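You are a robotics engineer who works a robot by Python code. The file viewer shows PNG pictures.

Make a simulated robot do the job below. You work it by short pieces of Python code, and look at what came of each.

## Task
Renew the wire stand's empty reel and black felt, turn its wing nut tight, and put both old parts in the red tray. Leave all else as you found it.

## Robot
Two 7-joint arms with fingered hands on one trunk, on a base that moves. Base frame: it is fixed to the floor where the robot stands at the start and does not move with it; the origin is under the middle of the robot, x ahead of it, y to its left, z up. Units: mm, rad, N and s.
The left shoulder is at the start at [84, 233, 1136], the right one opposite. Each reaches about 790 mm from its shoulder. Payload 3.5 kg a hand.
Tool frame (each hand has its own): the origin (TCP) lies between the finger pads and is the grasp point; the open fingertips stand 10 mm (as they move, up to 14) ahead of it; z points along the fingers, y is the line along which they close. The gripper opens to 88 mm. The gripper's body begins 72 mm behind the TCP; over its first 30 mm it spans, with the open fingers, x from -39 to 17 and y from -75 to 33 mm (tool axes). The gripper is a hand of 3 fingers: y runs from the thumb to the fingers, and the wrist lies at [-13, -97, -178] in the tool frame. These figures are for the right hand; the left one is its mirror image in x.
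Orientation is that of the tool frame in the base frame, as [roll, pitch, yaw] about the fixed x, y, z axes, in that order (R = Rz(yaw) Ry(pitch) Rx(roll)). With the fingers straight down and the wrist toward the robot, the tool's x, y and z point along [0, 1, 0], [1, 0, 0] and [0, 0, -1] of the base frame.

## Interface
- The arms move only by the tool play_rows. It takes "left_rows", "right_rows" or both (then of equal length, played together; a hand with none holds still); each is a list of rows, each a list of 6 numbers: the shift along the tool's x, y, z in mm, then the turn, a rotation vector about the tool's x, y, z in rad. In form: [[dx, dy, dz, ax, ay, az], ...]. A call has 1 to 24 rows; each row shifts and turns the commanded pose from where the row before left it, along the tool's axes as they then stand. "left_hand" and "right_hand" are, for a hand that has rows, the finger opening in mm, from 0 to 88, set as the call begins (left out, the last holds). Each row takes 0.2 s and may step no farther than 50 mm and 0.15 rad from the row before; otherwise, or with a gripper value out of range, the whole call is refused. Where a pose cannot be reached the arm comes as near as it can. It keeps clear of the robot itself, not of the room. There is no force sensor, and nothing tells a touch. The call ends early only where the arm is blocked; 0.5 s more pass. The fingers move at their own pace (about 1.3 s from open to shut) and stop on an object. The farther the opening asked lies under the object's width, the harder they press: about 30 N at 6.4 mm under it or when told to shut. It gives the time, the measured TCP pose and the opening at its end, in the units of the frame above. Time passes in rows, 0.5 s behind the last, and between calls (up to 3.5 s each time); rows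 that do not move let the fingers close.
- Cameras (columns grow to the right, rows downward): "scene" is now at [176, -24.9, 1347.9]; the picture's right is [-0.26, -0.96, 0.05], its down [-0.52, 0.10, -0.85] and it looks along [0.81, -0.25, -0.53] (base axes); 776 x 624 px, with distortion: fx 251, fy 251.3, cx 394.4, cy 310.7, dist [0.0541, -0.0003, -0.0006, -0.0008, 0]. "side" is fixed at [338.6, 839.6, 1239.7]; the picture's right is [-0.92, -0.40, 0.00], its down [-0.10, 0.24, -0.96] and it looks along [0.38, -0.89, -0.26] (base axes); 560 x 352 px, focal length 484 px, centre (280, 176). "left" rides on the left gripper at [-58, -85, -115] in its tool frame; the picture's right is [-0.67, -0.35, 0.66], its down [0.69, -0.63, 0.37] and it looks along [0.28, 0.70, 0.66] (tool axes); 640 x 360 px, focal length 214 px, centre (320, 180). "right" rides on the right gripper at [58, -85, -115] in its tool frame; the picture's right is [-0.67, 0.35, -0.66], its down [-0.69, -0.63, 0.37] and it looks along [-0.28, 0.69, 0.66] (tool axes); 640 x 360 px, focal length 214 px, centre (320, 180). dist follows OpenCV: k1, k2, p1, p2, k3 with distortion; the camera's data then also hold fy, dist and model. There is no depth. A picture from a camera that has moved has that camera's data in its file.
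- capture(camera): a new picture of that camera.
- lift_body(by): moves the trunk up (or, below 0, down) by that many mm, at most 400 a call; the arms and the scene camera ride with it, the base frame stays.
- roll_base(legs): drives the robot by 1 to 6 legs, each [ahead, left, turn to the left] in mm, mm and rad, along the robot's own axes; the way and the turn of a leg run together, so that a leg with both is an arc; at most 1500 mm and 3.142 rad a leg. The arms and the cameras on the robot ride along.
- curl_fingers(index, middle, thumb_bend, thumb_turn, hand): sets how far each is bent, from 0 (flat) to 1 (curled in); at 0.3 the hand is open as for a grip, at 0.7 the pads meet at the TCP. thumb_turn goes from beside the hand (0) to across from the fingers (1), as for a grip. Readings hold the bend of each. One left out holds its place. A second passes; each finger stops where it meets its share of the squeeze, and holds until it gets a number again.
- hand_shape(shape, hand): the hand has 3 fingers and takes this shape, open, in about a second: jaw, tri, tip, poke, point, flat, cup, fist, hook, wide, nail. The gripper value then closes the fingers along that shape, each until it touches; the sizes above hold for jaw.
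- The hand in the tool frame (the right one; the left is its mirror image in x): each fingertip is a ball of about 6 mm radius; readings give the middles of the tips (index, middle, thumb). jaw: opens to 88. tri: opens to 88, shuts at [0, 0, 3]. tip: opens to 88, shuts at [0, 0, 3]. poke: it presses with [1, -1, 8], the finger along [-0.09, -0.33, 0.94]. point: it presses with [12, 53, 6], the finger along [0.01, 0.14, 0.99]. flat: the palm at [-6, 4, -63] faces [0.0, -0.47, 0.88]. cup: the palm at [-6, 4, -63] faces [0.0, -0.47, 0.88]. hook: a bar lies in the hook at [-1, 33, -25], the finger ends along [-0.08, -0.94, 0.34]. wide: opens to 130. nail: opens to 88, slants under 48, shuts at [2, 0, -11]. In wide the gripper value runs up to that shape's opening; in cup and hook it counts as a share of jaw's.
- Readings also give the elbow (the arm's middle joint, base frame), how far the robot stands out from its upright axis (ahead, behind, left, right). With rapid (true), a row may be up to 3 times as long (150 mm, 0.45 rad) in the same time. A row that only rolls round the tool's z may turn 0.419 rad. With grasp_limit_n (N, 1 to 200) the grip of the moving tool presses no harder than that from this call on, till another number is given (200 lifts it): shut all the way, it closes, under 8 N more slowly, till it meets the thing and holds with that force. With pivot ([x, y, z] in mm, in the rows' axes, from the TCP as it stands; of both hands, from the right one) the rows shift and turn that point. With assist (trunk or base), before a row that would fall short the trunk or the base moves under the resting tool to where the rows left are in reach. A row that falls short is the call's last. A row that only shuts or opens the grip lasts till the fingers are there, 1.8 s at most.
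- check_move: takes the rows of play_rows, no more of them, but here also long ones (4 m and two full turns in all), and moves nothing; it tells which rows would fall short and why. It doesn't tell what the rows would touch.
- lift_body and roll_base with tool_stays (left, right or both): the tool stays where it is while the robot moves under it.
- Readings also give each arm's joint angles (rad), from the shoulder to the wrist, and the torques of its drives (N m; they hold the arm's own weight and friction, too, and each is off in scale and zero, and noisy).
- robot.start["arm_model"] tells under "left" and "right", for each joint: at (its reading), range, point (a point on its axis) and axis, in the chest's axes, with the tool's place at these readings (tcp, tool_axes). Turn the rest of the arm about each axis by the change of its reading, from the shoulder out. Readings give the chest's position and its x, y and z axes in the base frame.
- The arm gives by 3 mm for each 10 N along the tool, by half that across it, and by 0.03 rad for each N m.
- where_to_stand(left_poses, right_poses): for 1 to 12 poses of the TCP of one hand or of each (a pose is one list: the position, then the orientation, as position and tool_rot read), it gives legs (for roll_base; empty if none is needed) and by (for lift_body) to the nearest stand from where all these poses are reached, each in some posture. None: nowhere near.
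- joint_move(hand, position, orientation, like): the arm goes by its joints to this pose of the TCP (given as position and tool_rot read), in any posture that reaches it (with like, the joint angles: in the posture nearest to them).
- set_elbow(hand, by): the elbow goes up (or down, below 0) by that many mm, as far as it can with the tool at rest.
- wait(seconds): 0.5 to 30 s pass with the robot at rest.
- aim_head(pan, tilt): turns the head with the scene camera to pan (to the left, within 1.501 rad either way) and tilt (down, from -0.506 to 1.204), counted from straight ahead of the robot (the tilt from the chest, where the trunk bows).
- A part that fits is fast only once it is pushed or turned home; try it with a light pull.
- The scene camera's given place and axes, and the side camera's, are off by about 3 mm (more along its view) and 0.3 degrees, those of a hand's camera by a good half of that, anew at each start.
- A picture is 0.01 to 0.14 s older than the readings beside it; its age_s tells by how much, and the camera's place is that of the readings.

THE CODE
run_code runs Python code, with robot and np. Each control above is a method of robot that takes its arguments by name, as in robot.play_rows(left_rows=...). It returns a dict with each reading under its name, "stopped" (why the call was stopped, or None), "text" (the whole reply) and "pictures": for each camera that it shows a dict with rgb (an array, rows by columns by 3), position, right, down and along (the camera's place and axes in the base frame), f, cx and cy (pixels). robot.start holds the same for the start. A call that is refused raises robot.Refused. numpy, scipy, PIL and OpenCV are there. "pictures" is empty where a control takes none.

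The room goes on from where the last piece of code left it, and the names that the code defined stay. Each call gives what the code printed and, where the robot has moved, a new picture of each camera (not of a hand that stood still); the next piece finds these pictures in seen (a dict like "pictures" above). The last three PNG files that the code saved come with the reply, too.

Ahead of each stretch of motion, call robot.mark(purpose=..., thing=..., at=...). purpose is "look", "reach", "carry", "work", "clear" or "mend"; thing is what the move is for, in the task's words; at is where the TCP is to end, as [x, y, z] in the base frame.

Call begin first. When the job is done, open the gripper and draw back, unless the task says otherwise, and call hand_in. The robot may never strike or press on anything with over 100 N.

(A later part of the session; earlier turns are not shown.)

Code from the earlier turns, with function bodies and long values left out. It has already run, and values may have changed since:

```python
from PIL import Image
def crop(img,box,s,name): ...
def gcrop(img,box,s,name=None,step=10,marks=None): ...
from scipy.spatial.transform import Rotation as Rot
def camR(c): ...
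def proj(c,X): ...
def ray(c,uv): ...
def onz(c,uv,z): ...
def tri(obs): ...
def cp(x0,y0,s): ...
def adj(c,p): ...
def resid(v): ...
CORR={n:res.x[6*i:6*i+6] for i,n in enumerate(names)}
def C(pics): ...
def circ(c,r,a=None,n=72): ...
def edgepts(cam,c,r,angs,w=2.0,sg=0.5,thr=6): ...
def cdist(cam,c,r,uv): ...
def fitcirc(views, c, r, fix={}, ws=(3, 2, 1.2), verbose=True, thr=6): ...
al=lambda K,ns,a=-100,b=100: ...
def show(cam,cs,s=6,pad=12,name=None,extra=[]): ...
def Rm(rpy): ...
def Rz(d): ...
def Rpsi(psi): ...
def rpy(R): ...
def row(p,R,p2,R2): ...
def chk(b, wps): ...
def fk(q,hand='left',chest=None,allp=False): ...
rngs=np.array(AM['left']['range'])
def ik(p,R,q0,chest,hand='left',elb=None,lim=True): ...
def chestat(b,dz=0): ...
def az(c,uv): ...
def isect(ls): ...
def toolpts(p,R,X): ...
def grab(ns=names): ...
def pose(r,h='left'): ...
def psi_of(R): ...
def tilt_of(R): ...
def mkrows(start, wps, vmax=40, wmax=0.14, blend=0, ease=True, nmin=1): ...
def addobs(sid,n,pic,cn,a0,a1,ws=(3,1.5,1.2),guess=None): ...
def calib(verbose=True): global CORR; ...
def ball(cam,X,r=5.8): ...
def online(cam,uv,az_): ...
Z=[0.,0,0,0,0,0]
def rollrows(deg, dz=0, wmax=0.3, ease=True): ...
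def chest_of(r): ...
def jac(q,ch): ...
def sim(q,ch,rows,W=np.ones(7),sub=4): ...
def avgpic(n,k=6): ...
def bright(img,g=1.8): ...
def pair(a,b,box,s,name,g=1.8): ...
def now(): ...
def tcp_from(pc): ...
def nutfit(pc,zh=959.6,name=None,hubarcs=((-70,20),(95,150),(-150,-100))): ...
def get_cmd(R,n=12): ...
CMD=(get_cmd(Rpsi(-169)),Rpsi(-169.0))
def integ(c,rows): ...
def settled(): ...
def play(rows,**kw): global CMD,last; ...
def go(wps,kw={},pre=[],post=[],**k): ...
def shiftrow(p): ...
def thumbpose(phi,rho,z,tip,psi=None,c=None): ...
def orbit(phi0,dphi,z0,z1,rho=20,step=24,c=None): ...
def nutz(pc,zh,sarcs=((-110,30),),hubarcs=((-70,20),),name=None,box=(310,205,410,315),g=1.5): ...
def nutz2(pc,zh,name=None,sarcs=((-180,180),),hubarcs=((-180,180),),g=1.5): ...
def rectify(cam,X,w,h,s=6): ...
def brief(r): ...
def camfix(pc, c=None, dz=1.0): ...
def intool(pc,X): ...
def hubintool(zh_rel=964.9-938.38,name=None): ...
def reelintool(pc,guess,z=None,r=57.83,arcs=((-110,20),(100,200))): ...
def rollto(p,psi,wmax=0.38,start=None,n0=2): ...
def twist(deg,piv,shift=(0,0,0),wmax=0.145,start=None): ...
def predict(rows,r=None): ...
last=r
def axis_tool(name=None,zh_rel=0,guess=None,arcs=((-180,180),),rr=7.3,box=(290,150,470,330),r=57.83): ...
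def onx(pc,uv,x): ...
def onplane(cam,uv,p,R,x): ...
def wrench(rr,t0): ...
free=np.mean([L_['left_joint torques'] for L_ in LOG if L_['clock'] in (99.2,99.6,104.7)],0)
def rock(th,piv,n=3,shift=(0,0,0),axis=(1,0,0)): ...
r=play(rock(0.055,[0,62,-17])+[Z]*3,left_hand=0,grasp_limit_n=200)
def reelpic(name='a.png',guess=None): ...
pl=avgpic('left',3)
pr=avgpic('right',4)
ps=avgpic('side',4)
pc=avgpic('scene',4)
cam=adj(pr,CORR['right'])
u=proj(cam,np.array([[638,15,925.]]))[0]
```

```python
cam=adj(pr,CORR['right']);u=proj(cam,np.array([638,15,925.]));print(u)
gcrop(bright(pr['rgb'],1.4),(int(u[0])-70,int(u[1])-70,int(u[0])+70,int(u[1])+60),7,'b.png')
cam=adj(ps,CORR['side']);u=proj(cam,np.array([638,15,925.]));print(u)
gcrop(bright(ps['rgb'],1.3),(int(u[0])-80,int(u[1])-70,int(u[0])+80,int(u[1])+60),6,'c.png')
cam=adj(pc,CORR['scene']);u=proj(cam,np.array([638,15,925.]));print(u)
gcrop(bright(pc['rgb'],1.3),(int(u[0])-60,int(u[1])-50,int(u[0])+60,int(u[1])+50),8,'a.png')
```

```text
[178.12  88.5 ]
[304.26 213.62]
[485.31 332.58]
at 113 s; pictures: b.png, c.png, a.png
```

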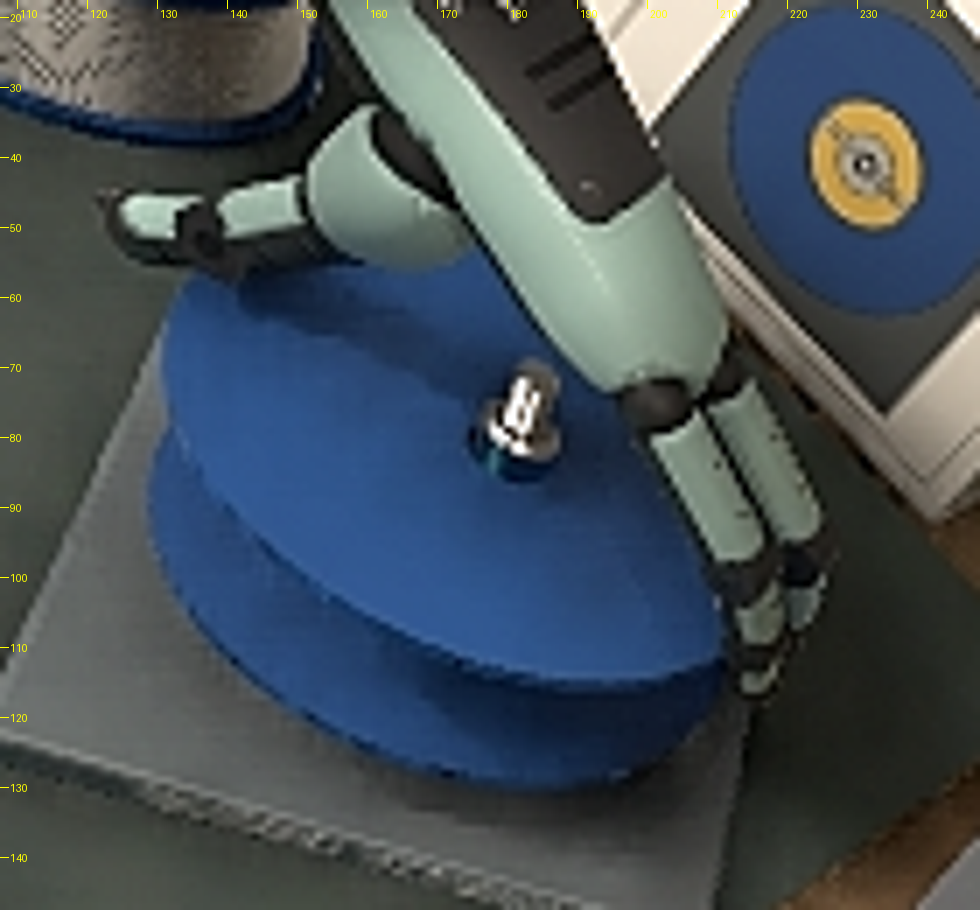

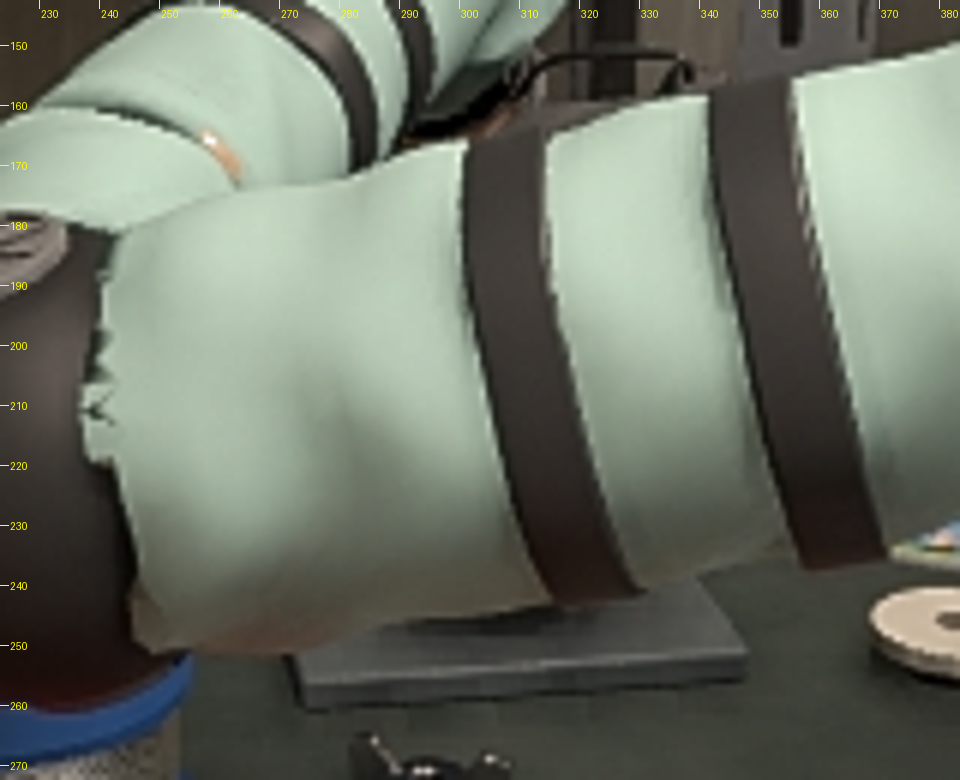

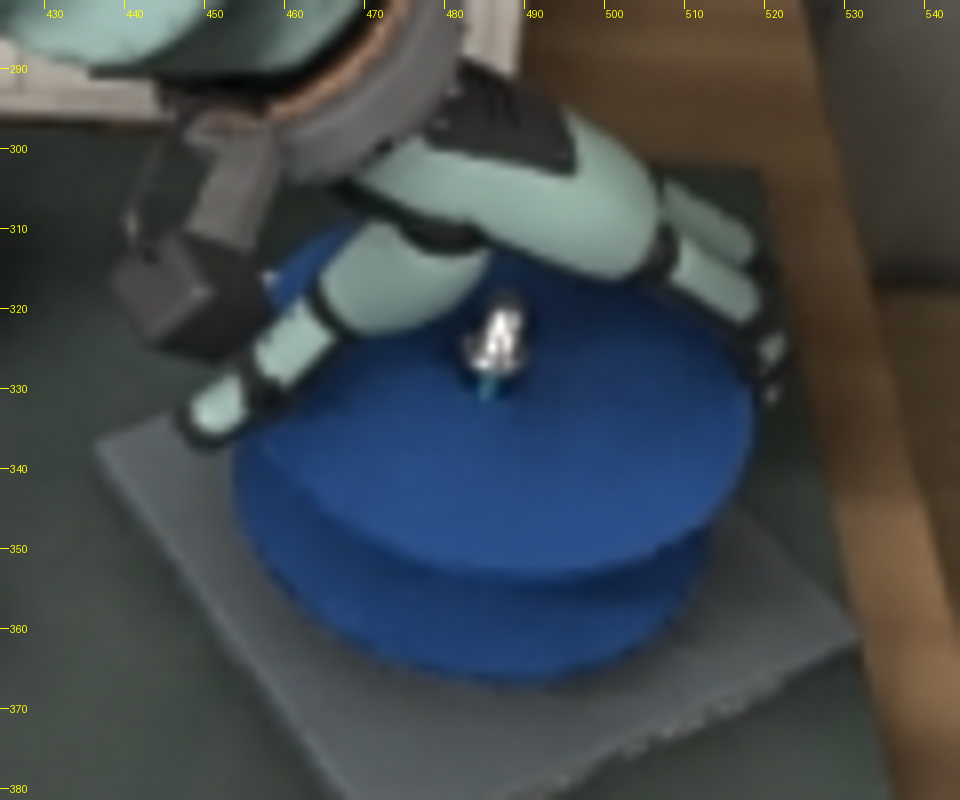

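```python
robot.mark(purpose='mend',thing='empty reel',at=[636.5,20.3,920.3])
rows=rock(0.014,(0,61,-17),n=1)
r=play(rows+[Z]*7,left_hand=95)
print(r['left_fingertips'],r['left_bend'],wrench(r,free))
reelpic('a.png')
pr=avgpic('right',4)
cam=adj(pr,CORR['right']);u=proj(cam,np.array([638,15,925.]))
gcrop(bright(pr['rgb'],1.4),(int(u[0])-70,int(u[1])-70,int(u[0])+70,int(u[1])+60),7,'b.png')
```

```text
t 114.8 stop None p [636.5  19.6 924.8] psi -75.0 gap 113.0 tips [[-5.7, 62.8, -7.6], [10.3, 58.5, -2.2], [-0.6, -60.8, -5.0]] elb [590.4, 383.9, 1054.5] tq [10.39, 7.44, 3.58, 0.0, 0.27, -1.09, -0.06]
   settled [635.82  18.02 924.21] psi -75.2 [-1.04  3.5 ] | cmd [636.44  20.46 920.4 ] -75.0
[[-5.7, 62.8, -7.6], [10.3, 58.5, -2.2], [-0.6, -60.8, -5.0]] [0.2, 0.25, 0.0, 1.0] (array([ 0.96, -4.4 ,  3.98]), array([ 0.48, -0.06, -0.  ]))
in tool [  2.09   2.32 -13.76] in cmd [639.31  17.85 933.97] world [638.69  15.47 937.79]
at 115 s; pictures: scene, left, side, a.png, b.png
```

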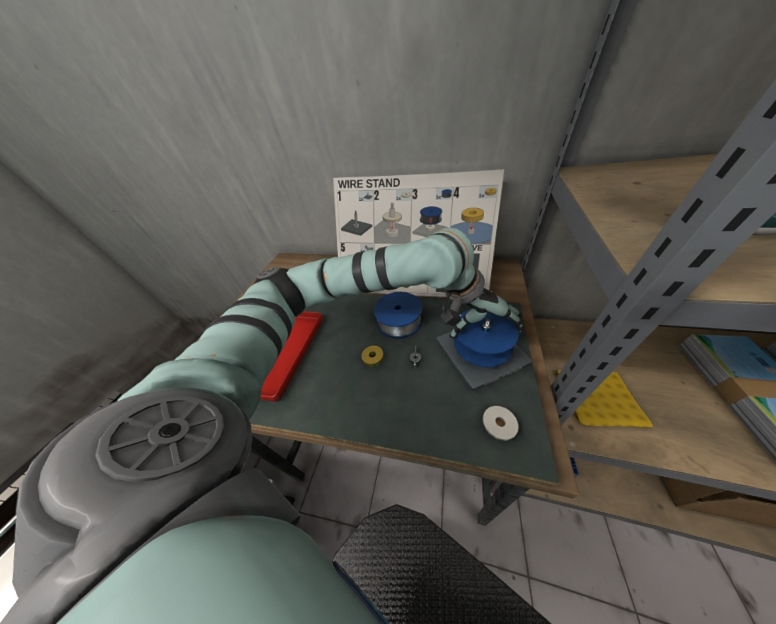

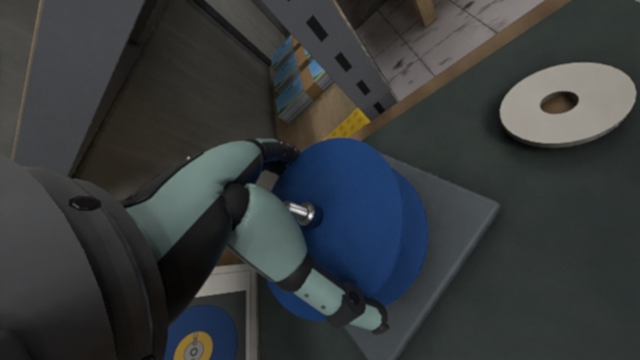

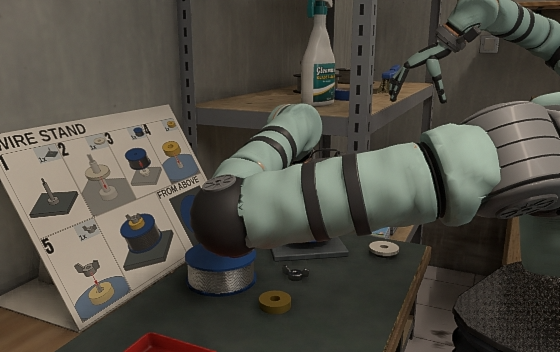

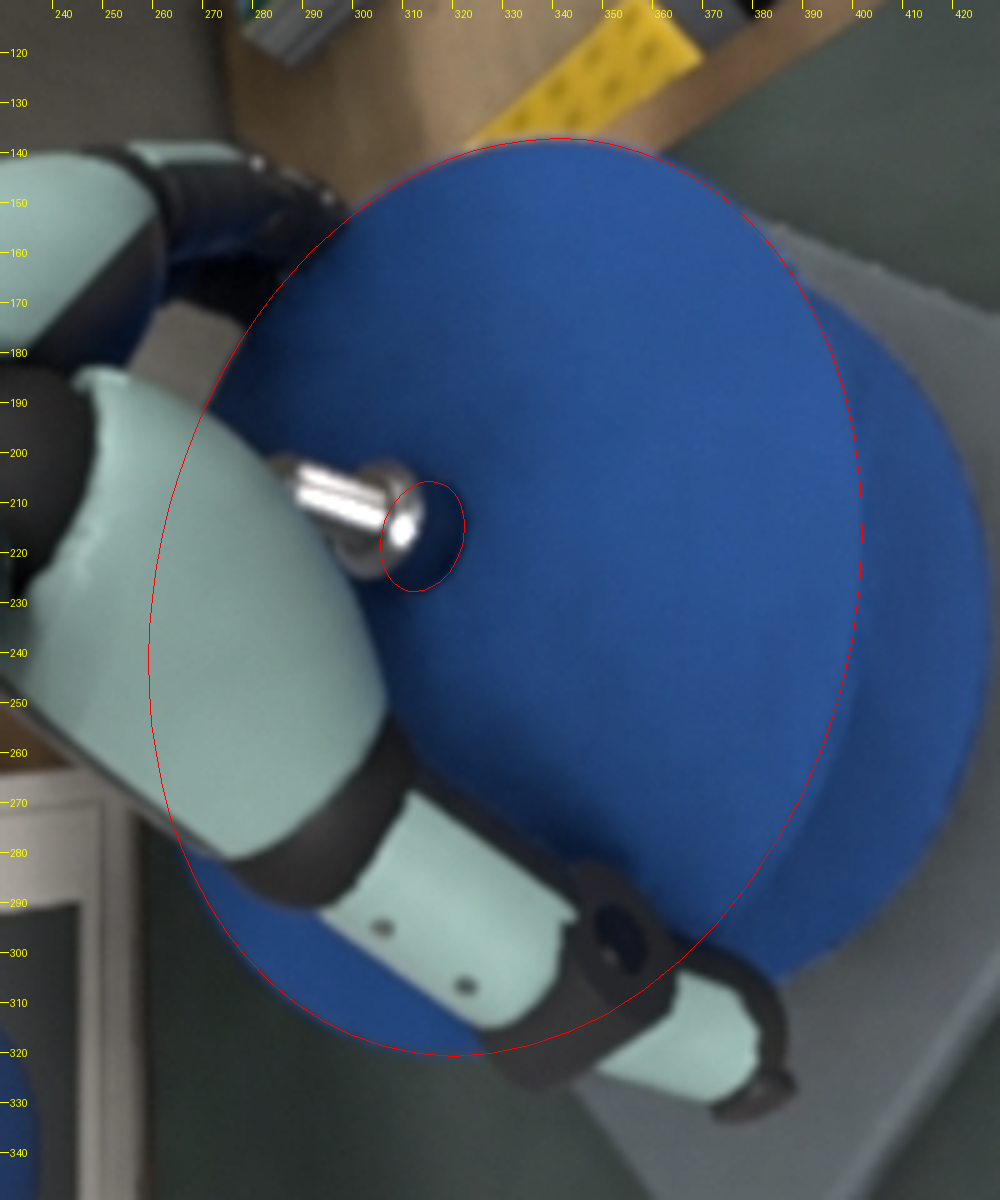

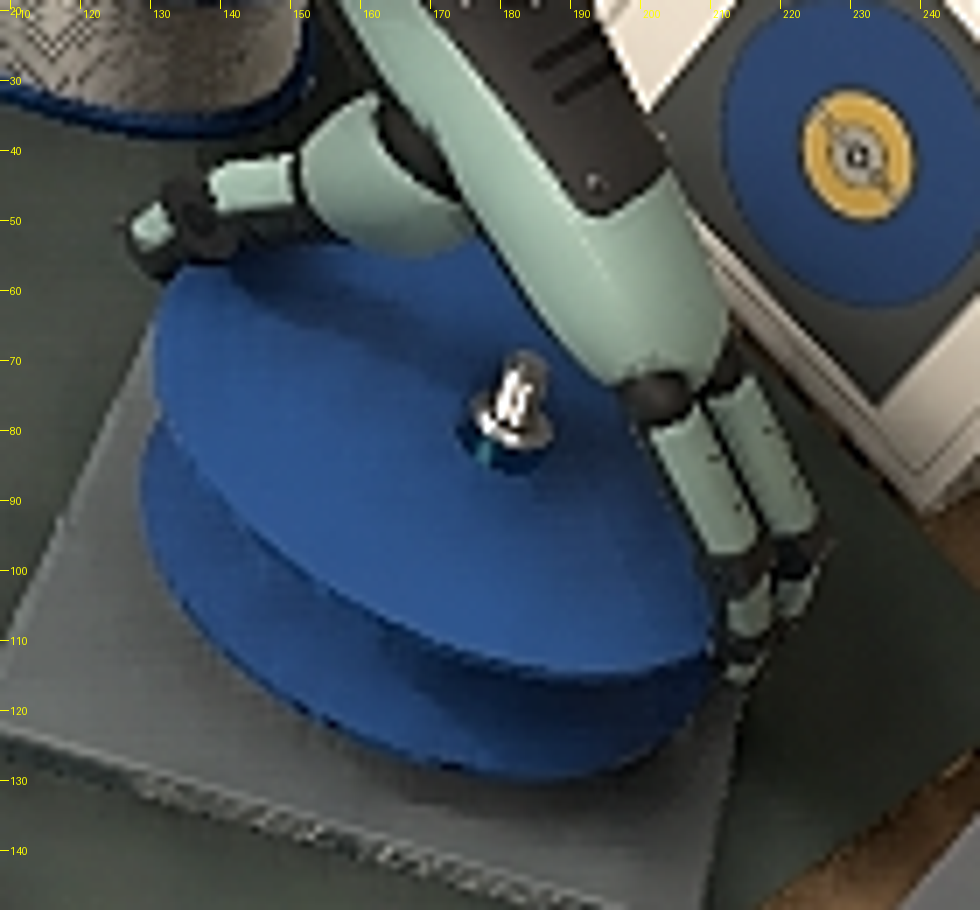

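```python
robot.mark(purpose='carry',thing='empty reel',at=[636.4,19.0,934])
p=CMD[0].copy()
rows=[];cur=CMD
for d in [(0,-0.8,1.5),(0,-1.5,4),(0,-1.5,7),(0,-1.5,10),(0,-1.5,13)]:
    q=p+np.array(d);rows.append([float(x) for x in row(cur[0],cur[1],q,CMD[1])]);cur=(q,CMD[1])
r=play(rows)
print(r['left_fingertips'],r['left_bend'],wrench(r,free))
def reelnow(name,guess):
    return axis_tool(name,arcs=((-130,-20),(100,200)),box=(230,110,430,350),guess=guess)
g=reelnow('a.png',(2.1,2.3,-13.8))
pr=avgpic('right',4)
cam=adj(pr,CORR['right']);u=proj(cam,np.array([638,15,925.]))
gcrop(bright(pr['rgb'],1.4),(int(u[0])-70,int(u[1])-70,int(u[0])+70,int(u[1])+60),7,'b.png')
```

```text
t 116.3 stop None p [636.1  16.3 936. ] psi -75.1 gap 108.2 tips [[-5.1, 55.9, -4.4], [9.8, 51.8, 0.3], [0.1, -53.3, -1.2]] elb [596.0, 381.4, 1063.0] tq [10.53, 7.55, 4.32, 0.39, 0.18, -0.68, -0.15]
   settled [635.44  15.41 936.22] psi -75.1 [-1.48  4.98] | cmd [636.44  18.96 933.4 ] -75.0
[[-5.1, 55.9, -4.4], [9.8, 51.8, 0.3], [0.1, -53.3, -1.2]] [0.27, 0.29, 0.02, 1.0] (array([ 1.26, -4.65,  3.71]), array([-0.1 , -0.12,  0.14]))
in tool [  3.15   2.52 -17.01] in cmd [640.43  16.22 950.2 ] world [639.56  12.31 952.92]
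at 116 s; pictures: scene, left, side, a.png, b.png
```

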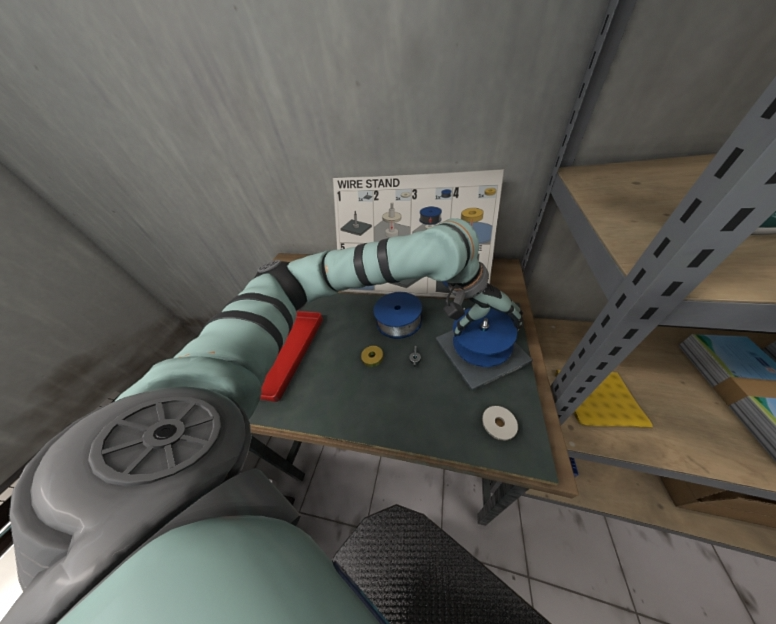

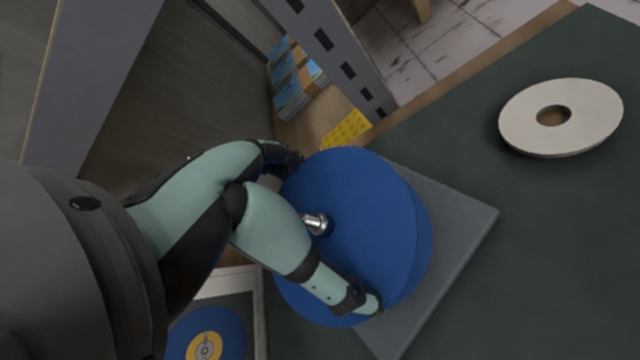

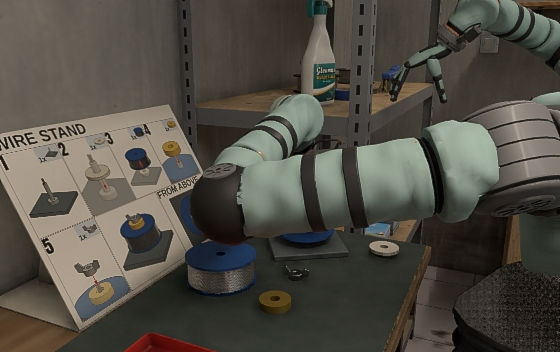

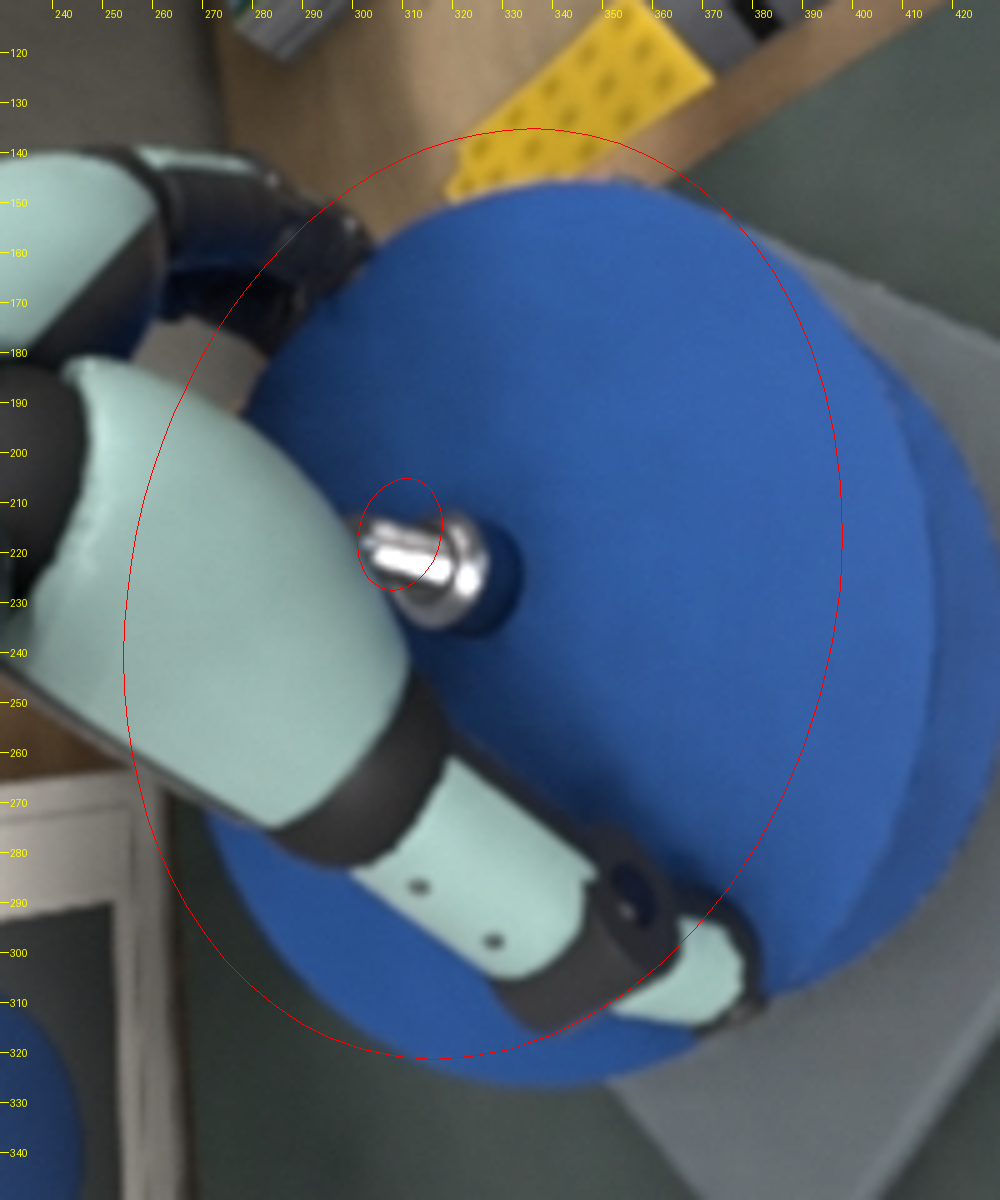

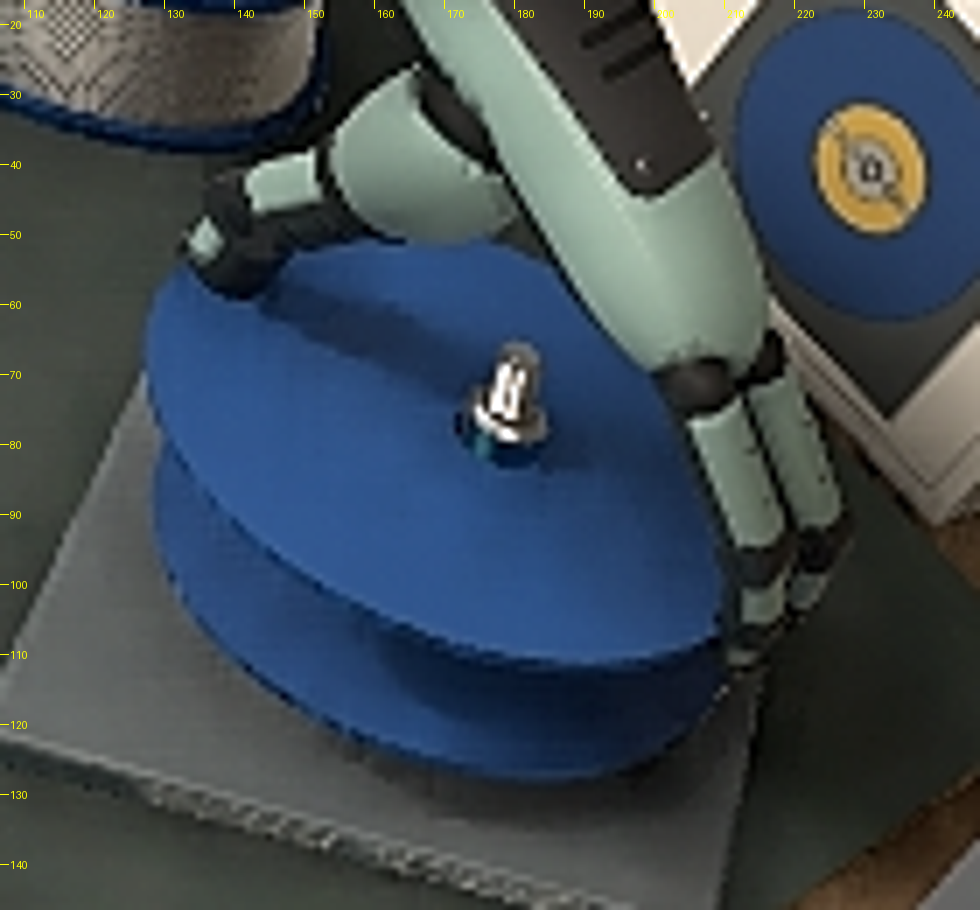

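```python
sp=robot.start['pictures']
Image.fromarray(bright(sp['scene']['rgb'],1.3)).resize((1164,936),Image.BICUBIC).save('a.png')
Image.fromarray(bright(sp['side']['rgb'],1.3)).resize((1400,880),Image.BICUBIC).save('b.png')
Image.fromarray(bright(sp['left']['rgb'],1.3)).resize((1280,720),Image.BICUBIC).save('c.png')
print({k:v for k,v in robot.start.items() if k not in('pictures','text','arm_model')})
```

```text
{'stopped': None, 'clock': 0.0, 'left_position': [434.6, 204.8, 1158.8], 'left_tool_rot': [-3.141, 0.001, 1.572], 'left_finger_gap': 87.6, 'left_shape': 'jaw', 'left_bend': [0.3, 0.3, 0.3, 0.97], 'left_fingertips': [[-5.8, 48.8, 2.0], [8.9, 49.7, 3.2], [0.2, -49.9, 0.8]], 'left_joint angles': [1.817, 1.447, -0.883, 2.182, 2.244, -2.019, 1.854], 'left_joint torques': [9.84, 2.73, 4.81, -3.17, -0.23, -0.17, -0.01], 'left_elbow': [236.5, 472.1, 1239.0], 'right_position': [470.8, -194.5, 1132.7], 'right_tool_rot': [-3.139, -0.002, 1.571], 'right_finger_gap': 87.4, 'right_shape': 'jaw', 'right_bend': [0.3, 0.3, 0.3, 0.97], 'right_fingertips': [[4.5, 49.0, 2.2], [-9.5, 50.4, 2.6], [-0.2, -50.4, 1.3]], 'right_joint angles': [1.831, 1.388, -1.035, 2.121, -2.267, 1.876, -2.566], 'right_joint torques': [9.65, 3.08, 4.75, -2.56, -0.39, -0.09, -0.1], 'right_elbow': [255.9, -459.3, 1235.8], 'trunk travel left (down, up)': [-200.0, 255.0], 'robot x, y, heading': [-2.4, 2.5, -0.006], 'stands out': [536.0, 230.0, 535.0, 522.0], 'chest position': [24.0, -0.2, 1122.3], 'chest axes': [[0.9848, 0.0, -0.1739], [0.0, 1.0, 0.0], [0.1739, 0.0, 0.9848]], 'head pan, tilt': [-0.272, 0.391]}
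at 116 s; pictures: a.png, b.png, c.png
```

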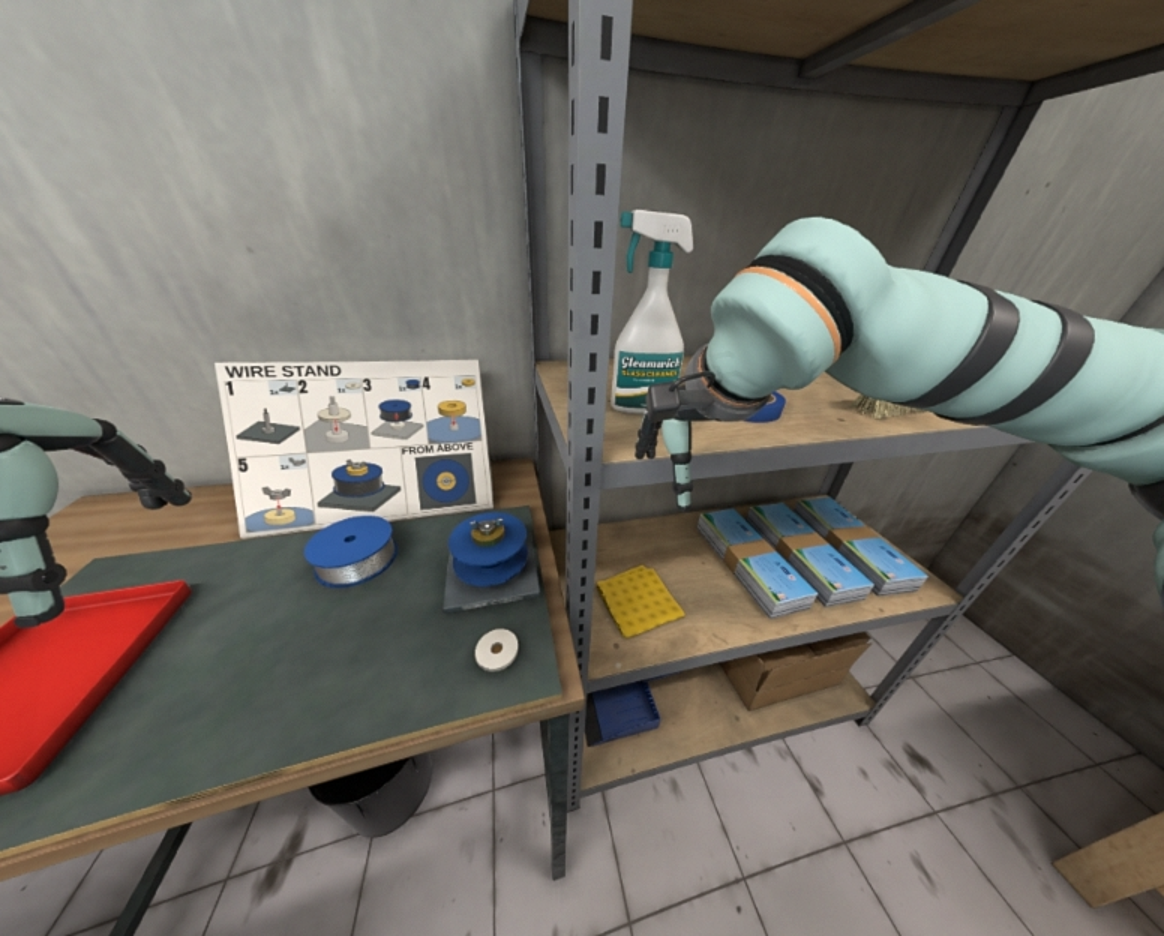

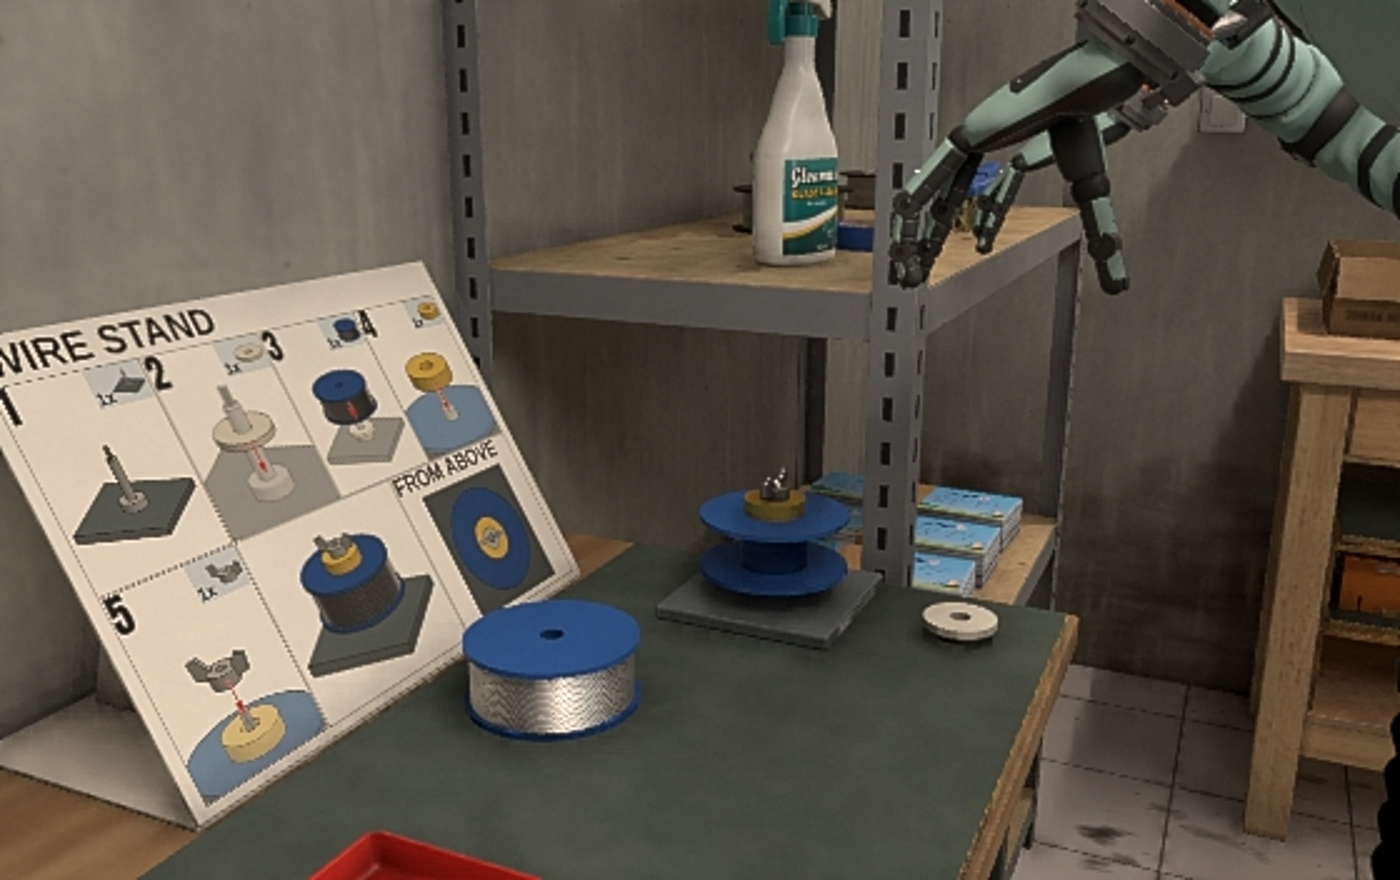

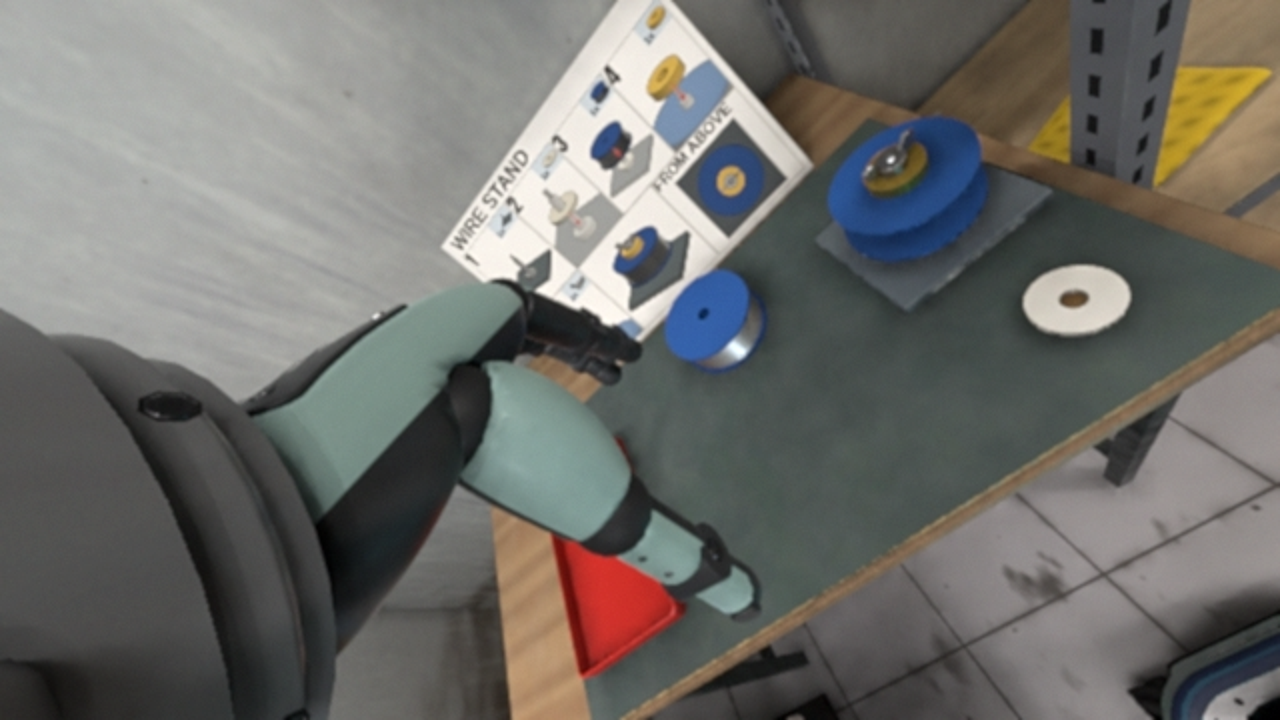

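```python
def jac2(q,h,ch):
    p,R=fk(q,h,ch);J=np.zeros((6,7))
    for i in range(7):
        dq=q.copy();dq[i]+=1e-5;p2,R2=fk(dq,h,ch);J[:3,i]=(p2-p)/1e-5;J[3:,i]=Rot.from_matrix(R2@R.T).as_rotvec()/1e-5
    return J
def sim2(q,h,ch,rows,sub=2):
    q=np.array(q,float);p,R=fk(q,h,ch);out=[]
    for rw in rows:
        for s in range(sub):
            p=p+R@np.array(rw[:3])/sub;R=R@Rot.from_rotvec(np.array(rw[3:])/sub).as_matrix()
            for it in range(2):
                pp,RR=fk(q,h,ch);e=np.r_[p-pp,Rot.from_matrix(R@RR.T).as_rotvec()];J=jac2(q,h,ch)
                q=q+np.linalg.pinv(J)@e
        out.append((q.copy(),fk(q,h,ch,True)[2]))
    return out
def handR(h,psi,al,roll=0):
    s=1 if h=='right' else -1
    return Rpsi(psi)@Rot.from_rotvec([0,s*np.radians(al),0]).as_matrix()@Rot.from_rotvec([0,0,s*np.radians(roll)]).as_matrix()
def twopose(c,psi,al,rho=50,dz=-12):
    u=Rz(psi)@np.array([0,1.,0]);c=np.array(c,float)
    return {'left':(c+rho*u+[0,0,dz],handR('left',psi,al)),'right':(c-rho*u+[0,0,dz],handR('right',psi,al))}
CR0=pose(last,'right');ch=chest_of(last)
for psi in (-10,-25,-40,-55):
  for al in (30,45):
    A=twopose((638,15,938),psi,al);B=twopose((713,206,908),psi,al)
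    for h,st0 in (('left',CMD),('right',CR0)):
        rows,e=mkrows(st0,[(A[h][0]+[0,0,60],A[h][1]),A[h]]);n=len(rows)
        rows2,_=mkrows(e,[(A[h][0]+[0,0,90],A[h][1]),(B[h][0]+[0,0,90],B[h][1]),B[h]])
        o=sim2(last[h+'_joint angles'],h,ch,rows+rows2,sub=1)
        Q=np.array([x[0] for x in o])
        print(psi,al,h,'qA',o[n-1][0],'elbA',o[n-1][1][3].round(),'wrA',o[n-1][1][6].round(),'| qB',o[-1][0],'elbB',o[-1][1][3].round(),'marg %.2f'%np.minimum(Q-rngs[:,0],rngs[:,1]-Q).min())
```

```text
-10 30 left qA [ 0.87  1.18 -0.71  2.31  1.16 -1.43  2.11] elbA [ 554.  462. 1048.] wrA [ 594.  150. 1044.] | qB [ 0.17  1.72 -0.31  2.05  1.42 -0.53  1.25] elbB [ 456.  565. 1152.] marg 0.19
-10 30 right qA [ 1.32  0.67 -1.08  1.86 -2.62  1.2  -2.03] elbA [ 332. -334. 1050.] wrA [ 550.  -98. 1039.] | qB [ 1.52  0.03 -1.19  1.19 -2.72  1.11 -1.92] elbB [ 413. -149. 1049.] marg 0.14
-10 45 left qA [ 0.59  1.14 -0.5   2.3   1.   -1.13  1.99] elbA [ 516.  490. 1006.] wrA [ 599.  176. 1020.] | qB [-0.06  1.43  0.01  1.95  1.78 -0.57  0.84] elbB [ 426.  580. 1073.] marg 0.18
-10 45 right qA [ 1.14  0.69 -0.95  1.86 -2.51  0.96 -2.  ] elbA [ 301. -343. 1006.] wrA [ 546. -123. 1015.] | qB [ 1.35  0.07 -1.1   1.27 -2.74  0.89 -1.81] elbB [ 394. -173. 1005.] marg 0.12
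-25 30 left qA [ 0.84  1.19 -0.64  2.16  1.33 -1.18  1.6 ] elbA [ 550.  467. 1046.] wrA [ 631.  156. 1043.] | qB [ 0.27  1.54 -0.26  1.85  1.96 -0.76  0.58] elbB [ 467.  560. 1103.] marg 0.34
-25 30 right qA [ 1.39  0.66 -1.18  1.98 -2.9   1.45 -1.68] elbA [ 343. -328. 1064.] wrA [ 523.  -72. 1039.] | qB [ 1.57 -0.01 -1.27  1.26 -2.94  1.37 -1.6 ] elbB [ 416. -135. 1059.] marg -0.08
-25 45 left qA [ 0.64  1.16 -0.5   2.11  1.37 -0.9   1.42] elbA [ 524.  488. 1018.] wrA [ 642.  179. 1020.] | qB [ 0.17  1.3  -0.04  1.72  2.2  -0.94  0.44] elbB [ 452.  556. 1035.] marg 0.37
-25 45 right qA [ 1.17  0.69 -1.05  2.02 -2.96  1.21 -1.56] elbA [ 305. -342. 1011.] wrA [ 513.  -95. 1015.] | qB [ 1.38  0.06 -1.2   1.39 -3.12  1.18 -1.42] elbB [ 398. -165. 1010.] marg -0.26
-40 30 left qA [ 0.87  1.14 -0.62  1.98  1.62 -1.11  1.09] elbA [ 556.  455. 1041.] wrA [ 668.  152. 1043.] | qB [ 0.44  1.37 -0.27  1.64  2.21 -1.12  0.28] elbB [ 491.  536. 1060.] marg 0.52
-40 30 right qA [ 1.51  0.59 -1.31  2.02 -3.08  1.75 -1.42] elbA [ 367. -305. 1089.] wrA [ 504.  -40. 1039.] | qB [ 1.65 -0.1  -1.34  1.22 -3.05  1.62 -1.4 ] elbB [ 418. -103. 1073.] marg -0.21
-40 45 left qA [ 0.74  1.1  -0.52  1.89  1.83 -0.97  0.88] elbA [ 540.  465. 1016.] wrA [ 685.  172. 1020.] | qB [ 0.43  1.23 -0.19  1.47  2.44 -1.29  0.25] elbB [ 492.  523. 1025.] marg 0.32
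-40 45 right qA [ 1.3   0.64 -1.23  2.11 -3.27  1.58 -1.26] elbA [ 333. -327. 1036.] wrA [ 488.  -59. 1015.] | qB [ 1.48 -0.02 -1.32  1.39 -3.3   1.51 -1.17] elbB [ 407. -136. 1031.] marg -0.44
-55 30 left qA [ 0.94  1.05 -0.62  1.77  1.93 -1.22  0.68] elbA [ 569.  427. 1034.] wrA [ 703.  138. 1043.] | qB [ 0.65  1.26 -0.37  1.43  2.39 -1.43  0.09] elbB [ 523.  501. 1046.] marg 0.36
-55 30 right qA [ 1.65  0.47 -1.42  1.99 -3.14  2.04 -1.23] elbA [ 393. -267. 1116.] wrA [ 494.   -4. 1039.] | qB [ 1.73 -0.24 -1.37  1.07 -3.08  1.83 -1.27] elbB [ 412.  -56. 1085.] marg -0.28
-55 45 left qA [ 0.87  1.   -0.56  1.64  2.18 -1.2   0.54] elbA [ 561.  427. 1013.] wrA [ 724.  153. 1019.] | qB [ 0.7   1.16 -0.38  1.2   2.64 -1.63  0.13] elbB [ 534.  481. 1029.] marg 0.13
-55 45 right qA [ 1.5   0.53 -1.42  2.11 -3.43  1.98 -1.06] elbA [ 374. -290. 1076.] wrA [ 473.  -19. 1015.] | qB [ 1.59 -0.17 -1.39  1.27 -3.36  1.8  -1.04] elbB [ 411.  -88. 1052.] marg -0.57
at 116 s; pictures: none, as the robot has not moved
```

```python
c=robot.check_move(right_rows=[Z]);print(c['text'])
def longrows(start,wps):
    rows=[];cur=start
    for w in wps:
        rows.append([float(x) for x in row(cur[0],cur[1],w[0],w[1])]);cur=w
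    return rows
for psi in (-35,-45,-55):
  for al in (30,40):
    A=twopose((638,15,938),psi,al)['right']
    wps=[(np.array([490,-60,1090.]),handR('right',psi/2,al/2)),(A[0]+[-15,-15,60],A[1]),A,(A[0]+[0,0,90],A[1])]
    c=robot.check_move(right_rows=longrows(CR0,wps));print(psi,al,c['text'][:900],'\n')
```

```text
every row is in reach
right fingertips at the last pose, as now bent (base frame): [[522.0, -189.0, 1131.0], [523.0, -203.0, 1130.0], [423.0, -194.0, 1132.0]]
-35 30 every row is in reach
right fingertips at the last pose, as now bent (base frame): [[653.0, -47.0, 1018.0], [648.0, -58.0, 1010.0], [570.0, 5.0, 1017.0]] 

-35 40 right hand would fall short: row 3 (row 3: joint 5 at its end (1 is at the shoulder); short by 37.0 mm and 0.0 rad; another posture of the arm reaches the last pose; with assist the robot looks for a place from which the rows are in reach)
right fingertips at the last pose, as now bent (base frame): [[653.0, -48.0, 1019.0], [648.0, -56.0, 1009.0], [570.0, 6.0, 1017.0]] 

-45 30 every row is in reach
right fingertips at the last pose, as now bent (base frame): [[642.0, -49.0, 1018.0], [635.0, -58.0, 1010.0], [569.0, 18.0, 1017.0]] 

-45 40 every row is in reach
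right fingertips at the last pose, as now bent (base frame): [[642.0, -49.0, 1019.0], [635.0, -57.0, 1009.0], [569.0, 18.0, 1017.0]] 

-55 30 every row is in reach
right fingertips at the last pose, as now bent (base frame): [[630.0, -48.0, 1018.0], [622.0, -56.0, 1011.0], [570.0, 30.0, 1017.0]] 

-55 40 every row is in reach
right fingertips at the last pose, as now bent (base frame): [[630.0, -49.0, 1019.0], [623.0, -55.0, 1009.0], [570.0, 30.0, 1017.0]]
at 116 s; pictures: scene, side
```

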